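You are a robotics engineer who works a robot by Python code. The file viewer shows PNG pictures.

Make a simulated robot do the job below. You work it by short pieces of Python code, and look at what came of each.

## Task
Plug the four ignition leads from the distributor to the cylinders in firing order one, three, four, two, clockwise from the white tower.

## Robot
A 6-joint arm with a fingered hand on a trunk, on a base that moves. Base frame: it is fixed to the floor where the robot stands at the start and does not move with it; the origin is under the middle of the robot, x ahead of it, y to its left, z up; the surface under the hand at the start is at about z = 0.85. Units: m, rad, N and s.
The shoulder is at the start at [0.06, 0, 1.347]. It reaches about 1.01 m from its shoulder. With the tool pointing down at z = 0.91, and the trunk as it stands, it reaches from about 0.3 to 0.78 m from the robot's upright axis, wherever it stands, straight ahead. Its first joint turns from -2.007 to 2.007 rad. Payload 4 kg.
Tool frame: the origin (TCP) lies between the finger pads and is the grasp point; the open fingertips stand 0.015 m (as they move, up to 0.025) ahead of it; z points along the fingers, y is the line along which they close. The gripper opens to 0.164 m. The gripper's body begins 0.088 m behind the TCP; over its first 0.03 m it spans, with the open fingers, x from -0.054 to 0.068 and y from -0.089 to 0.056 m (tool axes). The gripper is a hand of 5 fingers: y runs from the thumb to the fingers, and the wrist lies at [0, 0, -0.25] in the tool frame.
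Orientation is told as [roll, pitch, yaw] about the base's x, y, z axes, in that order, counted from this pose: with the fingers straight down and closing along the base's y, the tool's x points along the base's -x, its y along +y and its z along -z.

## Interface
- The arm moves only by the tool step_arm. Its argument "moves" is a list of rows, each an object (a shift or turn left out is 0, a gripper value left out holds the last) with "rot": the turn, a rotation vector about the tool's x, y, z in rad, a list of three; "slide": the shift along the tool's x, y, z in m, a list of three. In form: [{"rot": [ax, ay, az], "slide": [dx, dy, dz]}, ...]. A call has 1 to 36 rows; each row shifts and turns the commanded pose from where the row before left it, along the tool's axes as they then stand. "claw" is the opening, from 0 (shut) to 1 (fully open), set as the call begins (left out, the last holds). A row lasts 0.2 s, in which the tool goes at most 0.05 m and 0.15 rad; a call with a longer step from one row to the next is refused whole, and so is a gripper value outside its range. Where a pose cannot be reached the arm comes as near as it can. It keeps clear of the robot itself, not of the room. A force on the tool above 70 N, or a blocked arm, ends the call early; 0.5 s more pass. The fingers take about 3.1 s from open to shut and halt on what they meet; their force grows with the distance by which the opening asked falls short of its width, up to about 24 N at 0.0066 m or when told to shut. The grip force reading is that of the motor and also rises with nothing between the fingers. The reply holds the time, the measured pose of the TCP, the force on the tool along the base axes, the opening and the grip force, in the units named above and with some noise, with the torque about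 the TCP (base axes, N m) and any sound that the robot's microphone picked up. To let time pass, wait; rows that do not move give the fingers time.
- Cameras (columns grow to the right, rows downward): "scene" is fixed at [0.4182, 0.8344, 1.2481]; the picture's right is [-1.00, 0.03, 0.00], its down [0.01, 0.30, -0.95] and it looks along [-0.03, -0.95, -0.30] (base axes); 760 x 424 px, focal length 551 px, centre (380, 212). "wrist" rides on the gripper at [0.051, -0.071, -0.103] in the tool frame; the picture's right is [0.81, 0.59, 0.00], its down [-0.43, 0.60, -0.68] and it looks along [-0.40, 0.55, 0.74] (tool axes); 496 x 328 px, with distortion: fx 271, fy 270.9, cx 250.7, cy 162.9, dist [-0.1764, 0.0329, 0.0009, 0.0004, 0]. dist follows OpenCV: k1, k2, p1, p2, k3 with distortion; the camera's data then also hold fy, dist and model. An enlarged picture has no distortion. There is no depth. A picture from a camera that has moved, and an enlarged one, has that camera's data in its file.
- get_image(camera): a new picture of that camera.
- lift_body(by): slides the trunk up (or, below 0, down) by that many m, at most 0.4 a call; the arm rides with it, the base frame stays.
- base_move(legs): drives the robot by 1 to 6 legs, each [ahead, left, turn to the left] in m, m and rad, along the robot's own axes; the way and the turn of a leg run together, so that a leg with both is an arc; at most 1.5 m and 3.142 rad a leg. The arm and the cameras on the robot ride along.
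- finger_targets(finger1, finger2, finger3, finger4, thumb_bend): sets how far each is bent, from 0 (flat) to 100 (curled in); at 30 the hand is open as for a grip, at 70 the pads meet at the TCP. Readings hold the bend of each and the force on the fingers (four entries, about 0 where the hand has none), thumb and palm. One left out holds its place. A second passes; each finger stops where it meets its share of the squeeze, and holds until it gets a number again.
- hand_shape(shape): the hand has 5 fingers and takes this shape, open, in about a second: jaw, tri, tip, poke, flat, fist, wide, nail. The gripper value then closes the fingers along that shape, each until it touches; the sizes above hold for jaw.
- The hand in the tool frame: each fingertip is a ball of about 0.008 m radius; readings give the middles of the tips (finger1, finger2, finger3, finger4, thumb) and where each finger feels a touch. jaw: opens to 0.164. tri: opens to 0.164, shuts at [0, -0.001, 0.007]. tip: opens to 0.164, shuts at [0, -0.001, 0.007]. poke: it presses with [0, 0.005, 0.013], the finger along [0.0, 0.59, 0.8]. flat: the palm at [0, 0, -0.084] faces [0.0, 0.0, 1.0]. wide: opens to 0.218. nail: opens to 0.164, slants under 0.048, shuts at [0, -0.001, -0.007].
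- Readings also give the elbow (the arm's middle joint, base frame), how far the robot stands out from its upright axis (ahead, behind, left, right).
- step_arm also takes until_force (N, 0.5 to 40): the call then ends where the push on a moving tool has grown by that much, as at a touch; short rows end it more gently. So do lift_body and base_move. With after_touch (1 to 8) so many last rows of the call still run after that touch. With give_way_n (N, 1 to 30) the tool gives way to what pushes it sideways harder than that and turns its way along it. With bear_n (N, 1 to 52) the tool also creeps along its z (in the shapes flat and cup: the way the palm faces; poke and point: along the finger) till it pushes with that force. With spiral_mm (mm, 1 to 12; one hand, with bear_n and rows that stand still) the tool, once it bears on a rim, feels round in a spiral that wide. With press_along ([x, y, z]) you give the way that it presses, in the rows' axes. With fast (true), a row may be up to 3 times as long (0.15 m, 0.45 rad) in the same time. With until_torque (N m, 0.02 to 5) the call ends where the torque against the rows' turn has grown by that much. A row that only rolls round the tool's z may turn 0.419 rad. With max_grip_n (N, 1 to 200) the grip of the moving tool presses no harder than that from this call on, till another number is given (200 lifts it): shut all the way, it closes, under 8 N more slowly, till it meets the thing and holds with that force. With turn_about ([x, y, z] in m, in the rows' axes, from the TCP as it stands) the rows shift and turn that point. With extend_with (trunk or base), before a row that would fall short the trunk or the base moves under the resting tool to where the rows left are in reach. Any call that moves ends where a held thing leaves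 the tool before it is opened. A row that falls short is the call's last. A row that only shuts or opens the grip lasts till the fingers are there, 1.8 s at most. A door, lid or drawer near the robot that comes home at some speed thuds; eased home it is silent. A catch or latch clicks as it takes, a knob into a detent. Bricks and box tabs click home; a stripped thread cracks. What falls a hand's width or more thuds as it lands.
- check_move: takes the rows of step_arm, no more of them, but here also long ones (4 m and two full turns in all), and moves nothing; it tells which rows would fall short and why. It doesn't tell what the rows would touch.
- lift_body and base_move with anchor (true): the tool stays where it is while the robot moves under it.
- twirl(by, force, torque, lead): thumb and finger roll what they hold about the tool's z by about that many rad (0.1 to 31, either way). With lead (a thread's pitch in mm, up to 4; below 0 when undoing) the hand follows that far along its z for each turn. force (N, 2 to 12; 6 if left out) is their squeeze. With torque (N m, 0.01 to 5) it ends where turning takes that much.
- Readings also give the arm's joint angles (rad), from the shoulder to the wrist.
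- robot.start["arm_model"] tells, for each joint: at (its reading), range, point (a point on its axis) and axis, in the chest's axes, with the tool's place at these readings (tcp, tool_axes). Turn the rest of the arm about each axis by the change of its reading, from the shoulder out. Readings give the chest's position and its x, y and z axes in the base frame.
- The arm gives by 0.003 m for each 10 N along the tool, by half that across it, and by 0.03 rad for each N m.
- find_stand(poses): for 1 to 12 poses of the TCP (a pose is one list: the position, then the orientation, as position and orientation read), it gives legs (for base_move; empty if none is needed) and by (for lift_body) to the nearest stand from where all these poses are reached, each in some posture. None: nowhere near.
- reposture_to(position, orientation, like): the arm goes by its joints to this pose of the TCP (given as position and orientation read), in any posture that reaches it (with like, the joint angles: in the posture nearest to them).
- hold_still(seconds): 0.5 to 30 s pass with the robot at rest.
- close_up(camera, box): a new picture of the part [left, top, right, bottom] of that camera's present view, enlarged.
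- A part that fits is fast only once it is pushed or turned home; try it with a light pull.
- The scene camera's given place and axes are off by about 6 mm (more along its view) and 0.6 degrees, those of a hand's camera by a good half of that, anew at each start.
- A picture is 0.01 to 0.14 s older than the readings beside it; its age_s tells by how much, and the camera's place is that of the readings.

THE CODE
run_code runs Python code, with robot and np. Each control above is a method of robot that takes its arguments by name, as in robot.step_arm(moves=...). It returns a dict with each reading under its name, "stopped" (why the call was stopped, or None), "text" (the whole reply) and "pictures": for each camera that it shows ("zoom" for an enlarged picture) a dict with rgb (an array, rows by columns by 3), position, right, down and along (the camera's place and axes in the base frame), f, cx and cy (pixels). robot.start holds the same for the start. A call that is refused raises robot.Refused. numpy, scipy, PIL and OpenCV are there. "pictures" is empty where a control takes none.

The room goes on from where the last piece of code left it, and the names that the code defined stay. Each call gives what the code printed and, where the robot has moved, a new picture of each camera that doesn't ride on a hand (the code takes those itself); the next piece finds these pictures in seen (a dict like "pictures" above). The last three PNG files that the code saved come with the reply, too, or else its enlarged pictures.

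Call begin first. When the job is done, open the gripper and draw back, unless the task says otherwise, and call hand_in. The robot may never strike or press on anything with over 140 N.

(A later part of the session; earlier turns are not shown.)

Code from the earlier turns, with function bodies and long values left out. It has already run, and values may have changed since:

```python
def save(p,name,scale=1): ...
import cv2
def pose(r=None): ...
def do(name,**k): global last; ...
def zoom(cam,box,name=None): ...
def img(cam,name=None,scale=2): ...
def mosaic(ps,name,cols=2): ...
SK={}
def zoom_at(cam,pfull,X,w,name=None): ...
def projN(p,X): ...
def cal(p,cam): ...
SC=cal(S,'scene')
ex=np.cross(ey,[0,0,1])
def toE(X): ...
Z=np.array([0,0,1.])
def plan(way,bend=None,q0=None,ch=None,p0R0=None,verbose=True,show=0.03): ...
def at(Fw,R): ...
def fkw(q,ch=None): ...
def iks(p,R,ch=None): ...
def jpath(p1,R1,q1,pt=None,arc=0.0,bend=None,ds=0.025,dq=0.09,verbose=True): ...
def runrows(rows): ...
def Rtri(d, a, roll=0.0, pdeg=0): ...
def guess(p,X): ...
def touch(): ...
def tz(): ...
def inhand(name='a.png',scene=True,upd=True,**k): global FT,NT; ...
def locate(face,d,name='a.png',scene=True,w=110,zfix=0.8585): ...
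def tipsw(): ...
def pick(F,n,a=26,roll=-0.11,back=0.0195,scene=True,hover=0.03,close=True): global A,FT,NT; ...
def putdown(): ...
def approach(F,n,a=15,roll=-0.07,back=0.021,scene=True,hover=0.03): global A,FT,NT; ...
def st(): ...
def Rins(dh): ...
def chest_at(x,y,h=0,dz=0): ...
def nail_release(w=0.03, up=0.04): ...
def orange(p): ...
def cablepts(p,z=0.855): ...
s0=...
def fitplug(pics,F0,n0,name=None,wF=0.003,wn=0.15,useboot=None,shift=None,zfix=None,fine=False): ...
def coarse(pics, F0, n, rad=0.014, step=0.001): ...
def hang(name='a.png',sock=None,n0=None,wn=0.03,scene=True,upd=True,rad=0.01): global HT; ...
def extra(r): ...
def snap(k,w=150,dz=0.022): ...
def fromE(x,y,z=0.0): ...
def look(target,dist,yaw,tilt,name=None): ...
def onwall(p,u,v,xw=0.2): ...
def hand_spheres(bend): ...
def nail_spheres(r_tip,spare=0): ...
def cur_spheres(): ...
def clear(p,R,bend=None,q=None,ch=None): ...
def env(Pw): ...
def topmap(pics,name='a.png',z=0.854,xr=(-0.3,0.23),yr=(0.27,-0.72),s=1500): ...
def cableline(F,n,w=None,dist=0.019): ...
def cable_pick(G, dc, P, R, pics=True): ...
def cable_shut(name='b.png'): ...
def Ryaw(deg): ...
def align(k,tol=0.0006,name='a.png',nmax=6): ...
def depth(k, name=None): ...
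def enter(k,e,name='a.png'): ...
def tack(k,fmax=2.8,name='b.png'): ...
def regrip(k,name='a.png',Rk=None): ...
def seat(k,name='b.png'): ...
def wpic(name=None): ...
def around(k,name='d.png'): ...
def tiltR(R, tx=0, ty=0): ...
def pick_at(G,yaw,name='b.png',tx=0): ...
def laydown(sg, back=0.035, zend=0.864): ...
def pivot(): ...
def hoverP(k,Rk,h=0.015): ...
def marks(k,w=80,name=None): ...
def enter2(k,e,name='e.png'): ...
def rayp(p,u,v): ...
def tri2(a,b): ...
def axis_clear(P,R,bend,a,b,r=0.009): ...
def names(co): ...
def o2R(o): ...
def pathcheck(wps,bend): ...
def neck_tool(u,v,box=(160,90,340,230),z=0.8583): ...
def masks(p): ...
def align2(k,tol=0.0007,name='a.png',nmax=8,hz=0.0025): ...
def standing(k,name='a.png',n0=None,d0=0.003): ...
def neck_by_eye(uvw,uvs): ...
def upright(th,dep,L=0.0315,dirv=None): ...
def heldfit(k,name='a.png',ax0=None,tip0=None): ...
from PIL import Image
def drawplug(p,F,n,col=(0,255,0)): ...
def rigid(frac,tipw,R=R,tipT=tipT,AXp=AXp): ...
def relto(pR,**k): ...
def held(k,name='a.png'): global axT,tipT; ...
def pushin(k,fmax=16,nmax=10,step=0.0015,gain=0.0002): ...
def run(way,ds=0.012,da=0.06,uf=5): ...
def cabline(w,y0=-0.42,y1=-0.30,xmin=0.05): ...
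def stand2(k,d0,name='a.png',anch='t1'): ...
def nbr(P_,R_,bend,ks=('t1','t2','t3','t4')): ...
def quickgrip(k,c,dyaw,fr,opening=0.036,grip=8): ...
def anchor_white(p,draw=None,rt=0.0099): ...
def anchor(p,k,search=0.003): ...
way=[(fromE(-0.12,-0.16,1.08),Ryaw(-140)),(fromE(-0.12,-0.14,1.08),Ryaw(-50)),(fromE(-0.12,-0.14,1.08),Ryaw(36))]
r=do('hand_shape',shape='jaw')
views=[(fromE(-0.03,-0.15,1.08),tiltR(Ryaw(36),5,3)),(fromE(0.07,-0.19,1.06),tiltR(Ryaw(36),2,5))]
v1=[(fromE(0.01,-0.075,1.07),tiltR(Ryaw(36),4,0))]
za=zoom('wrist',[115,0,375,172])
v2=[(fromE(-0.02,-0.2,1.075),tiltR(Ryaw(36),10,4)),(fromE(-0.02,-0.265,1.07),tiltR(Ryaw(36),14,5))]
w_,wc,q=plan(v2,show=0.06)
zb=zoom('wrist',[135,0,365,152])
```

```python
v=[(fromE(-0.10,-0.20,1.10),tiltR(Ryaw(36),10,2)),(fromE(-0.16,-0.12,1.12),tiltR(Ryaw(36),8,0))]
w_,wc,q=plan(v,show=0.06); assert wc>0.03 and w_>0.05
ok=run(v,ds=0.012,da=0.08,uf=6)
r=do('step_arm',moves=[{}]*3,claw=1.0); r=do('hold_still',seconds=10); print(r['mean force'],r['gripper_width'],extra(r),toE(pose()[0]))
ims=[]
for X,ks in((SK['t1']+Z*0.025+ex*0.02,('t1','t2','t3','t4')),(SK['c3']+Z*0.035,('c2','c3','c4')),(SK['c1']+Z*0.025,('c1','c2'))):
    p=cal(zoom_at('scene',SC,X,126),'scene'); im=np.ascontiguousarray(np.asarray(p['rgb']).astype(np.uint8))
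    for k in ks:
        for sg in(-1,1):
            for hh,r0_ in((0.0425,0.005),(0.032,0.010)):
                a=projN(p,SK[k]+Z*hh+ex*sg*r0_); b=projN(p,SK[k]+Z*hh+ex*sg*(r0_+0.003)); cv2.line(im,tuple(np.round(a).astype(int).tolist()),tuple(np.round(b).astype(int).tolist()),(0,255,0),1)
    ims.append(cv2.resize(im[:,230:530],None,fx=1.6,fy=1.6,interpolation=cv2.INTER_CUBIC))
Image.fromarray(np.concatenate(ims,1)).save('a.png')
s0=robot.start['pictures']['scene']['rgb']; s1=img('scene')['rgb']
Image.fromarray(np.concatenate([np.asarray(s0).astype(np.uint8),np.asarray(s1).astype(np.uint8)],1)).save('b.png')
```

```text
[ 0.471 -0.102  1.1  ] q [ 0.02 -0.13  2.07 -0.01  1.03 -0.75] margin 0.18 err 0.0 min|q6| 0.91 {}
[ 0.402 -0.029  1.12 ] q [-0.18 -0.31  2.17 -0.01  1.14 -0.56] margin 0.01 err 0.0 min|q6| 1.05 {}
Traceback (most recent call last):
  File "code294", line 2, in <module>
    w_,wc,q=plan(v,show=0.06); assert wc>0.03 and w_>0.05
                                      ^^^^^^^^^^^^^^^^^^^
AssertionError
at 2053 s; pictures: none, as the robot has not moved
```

```python
v=[(fromE(-0.09,-0.20,1.095),tiltR(Ryaw(36),10,2)),(fromE(-0.12,-0.14,1.11),tiltR(Ryaw(36),7,0))]
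w_,wc,q=plan(v,show=0.06); assert wc>0.03 and w_>0.05
ok=run(v,ds=0.012,da=0.08,uf=6)
r=do('step_arm',moves=[{}]*3,claw=1.0); r=do('hold_still',seconds=10); print(r['mean force'],r['gripper_width'],extra(r),toE(pose()[0]))
ims=[]
for X,ks in((SK['t1']+Z*0.025+ex*0.02,('t1','t2','t3','t4')),(SK['c3']+Z*0.035,('c2','c3','c4')),(SK['c1']+Z*0.025,('c1','c2'))):
    p=cal(zoom_at('scene',SC,X,126),'scene'); im=np.ascontiguousarray(np.asarray(p['rgb']).astype(np.uint8))
    for k in ks:
        for sg in(-1,1):
            for hh,r0_ in((0.0425,0.005),(0.032,0.010)):
                a=projN(p,SK[k]+Z*hh+ex*sg*r0_); b=projN(p,SK[k]+Z*hh+ex*sg*(r0_+0.003)); cv2.line(im,tuple(np.round(a).astype(int).tolist()),tuple(np.round(b).astype(int).tolist()),(0,255,0),1)
    ims.append(cv2.resize(im[:,230:530],None,fx=1.6,fy=1.6,interpolation=cv2.INTER_CUBIC))
Image.fromarray(np.concatenate(ims,1)).save('a.png')
s0=robot.start['pictures']['scene']['rgb']; s1=img('scene')['rgb']
Image.fromarray(np.concatenate([np.asarray(s0).astype(np.uint8),np.asarray(s1).astype(np.uint8)],1)).save('b.png')
```

```text
[ 0.481 -0.101  1.095] q [ 0.01 -0.1   2.05 -0.01  1.02 -0.75] margin 0.21 err 0.0 min|q6| 0.91 {'lamp1': (0.0589, 'wrist')}
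[ 0.444 -0.045  1.11 ] q [-0.12 -0.17  2.07  0.    1.12 -0.62] margin 0.14 err 0.0 min|q6| 1.05 {}
[0.0, -0.06, 0.03] 0.1626 ['stops so far: 1'] [-0.121  -0.1392  1.111 ]
at 2071 s; pictures: scene, a.png, b.png
```

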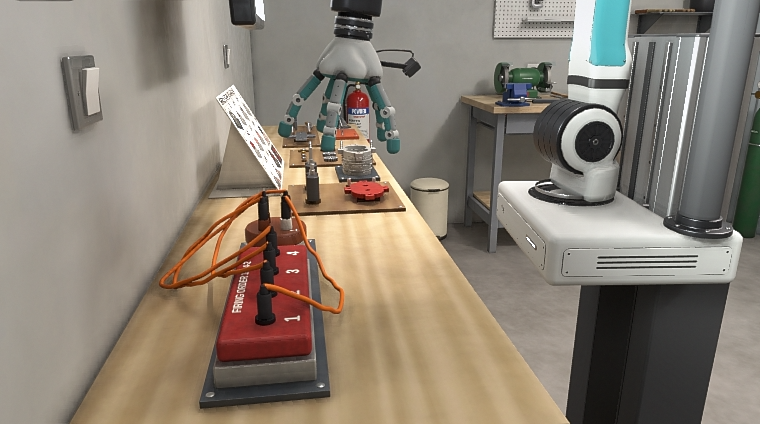

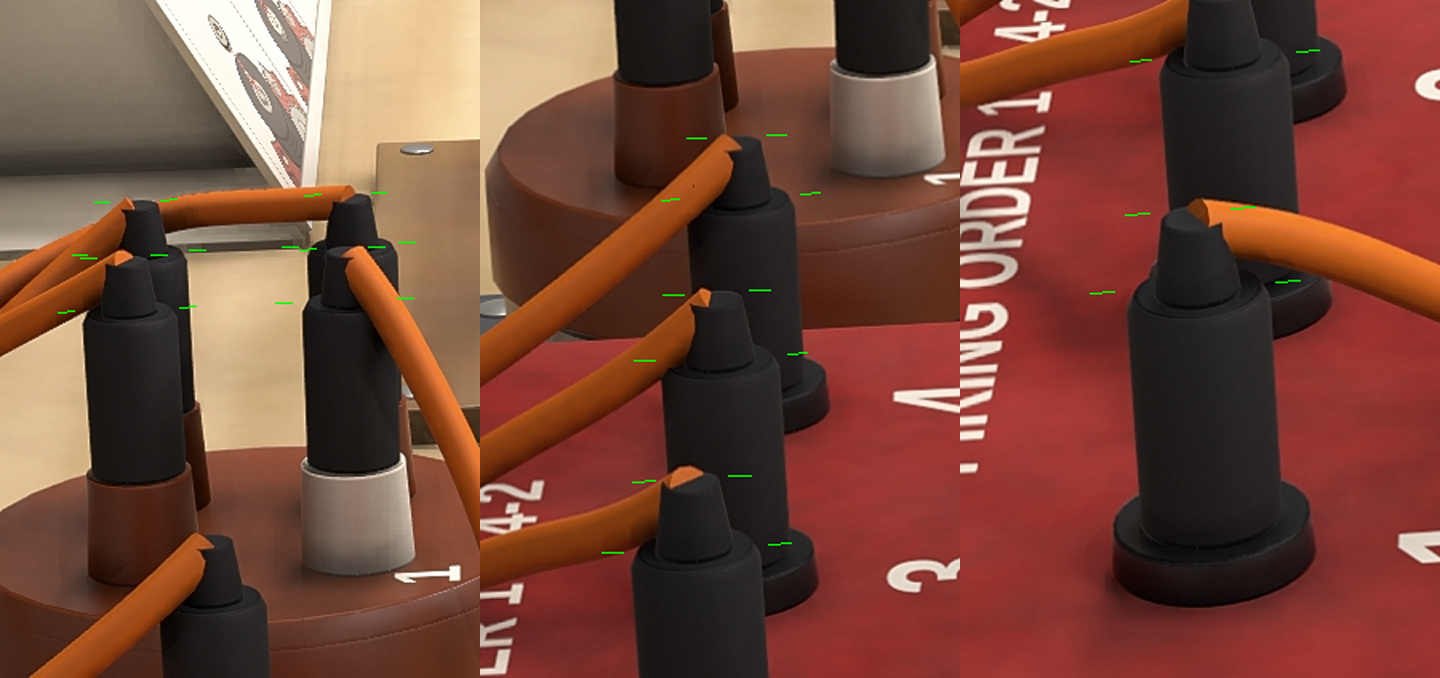

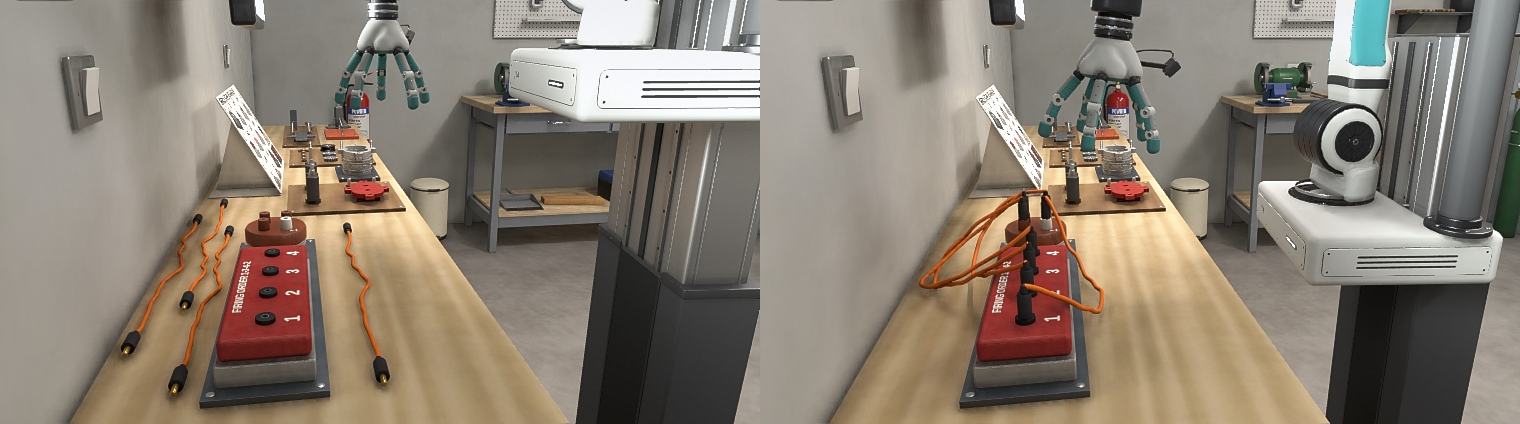

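Request:
hand_in()

```text
Handed in.
```

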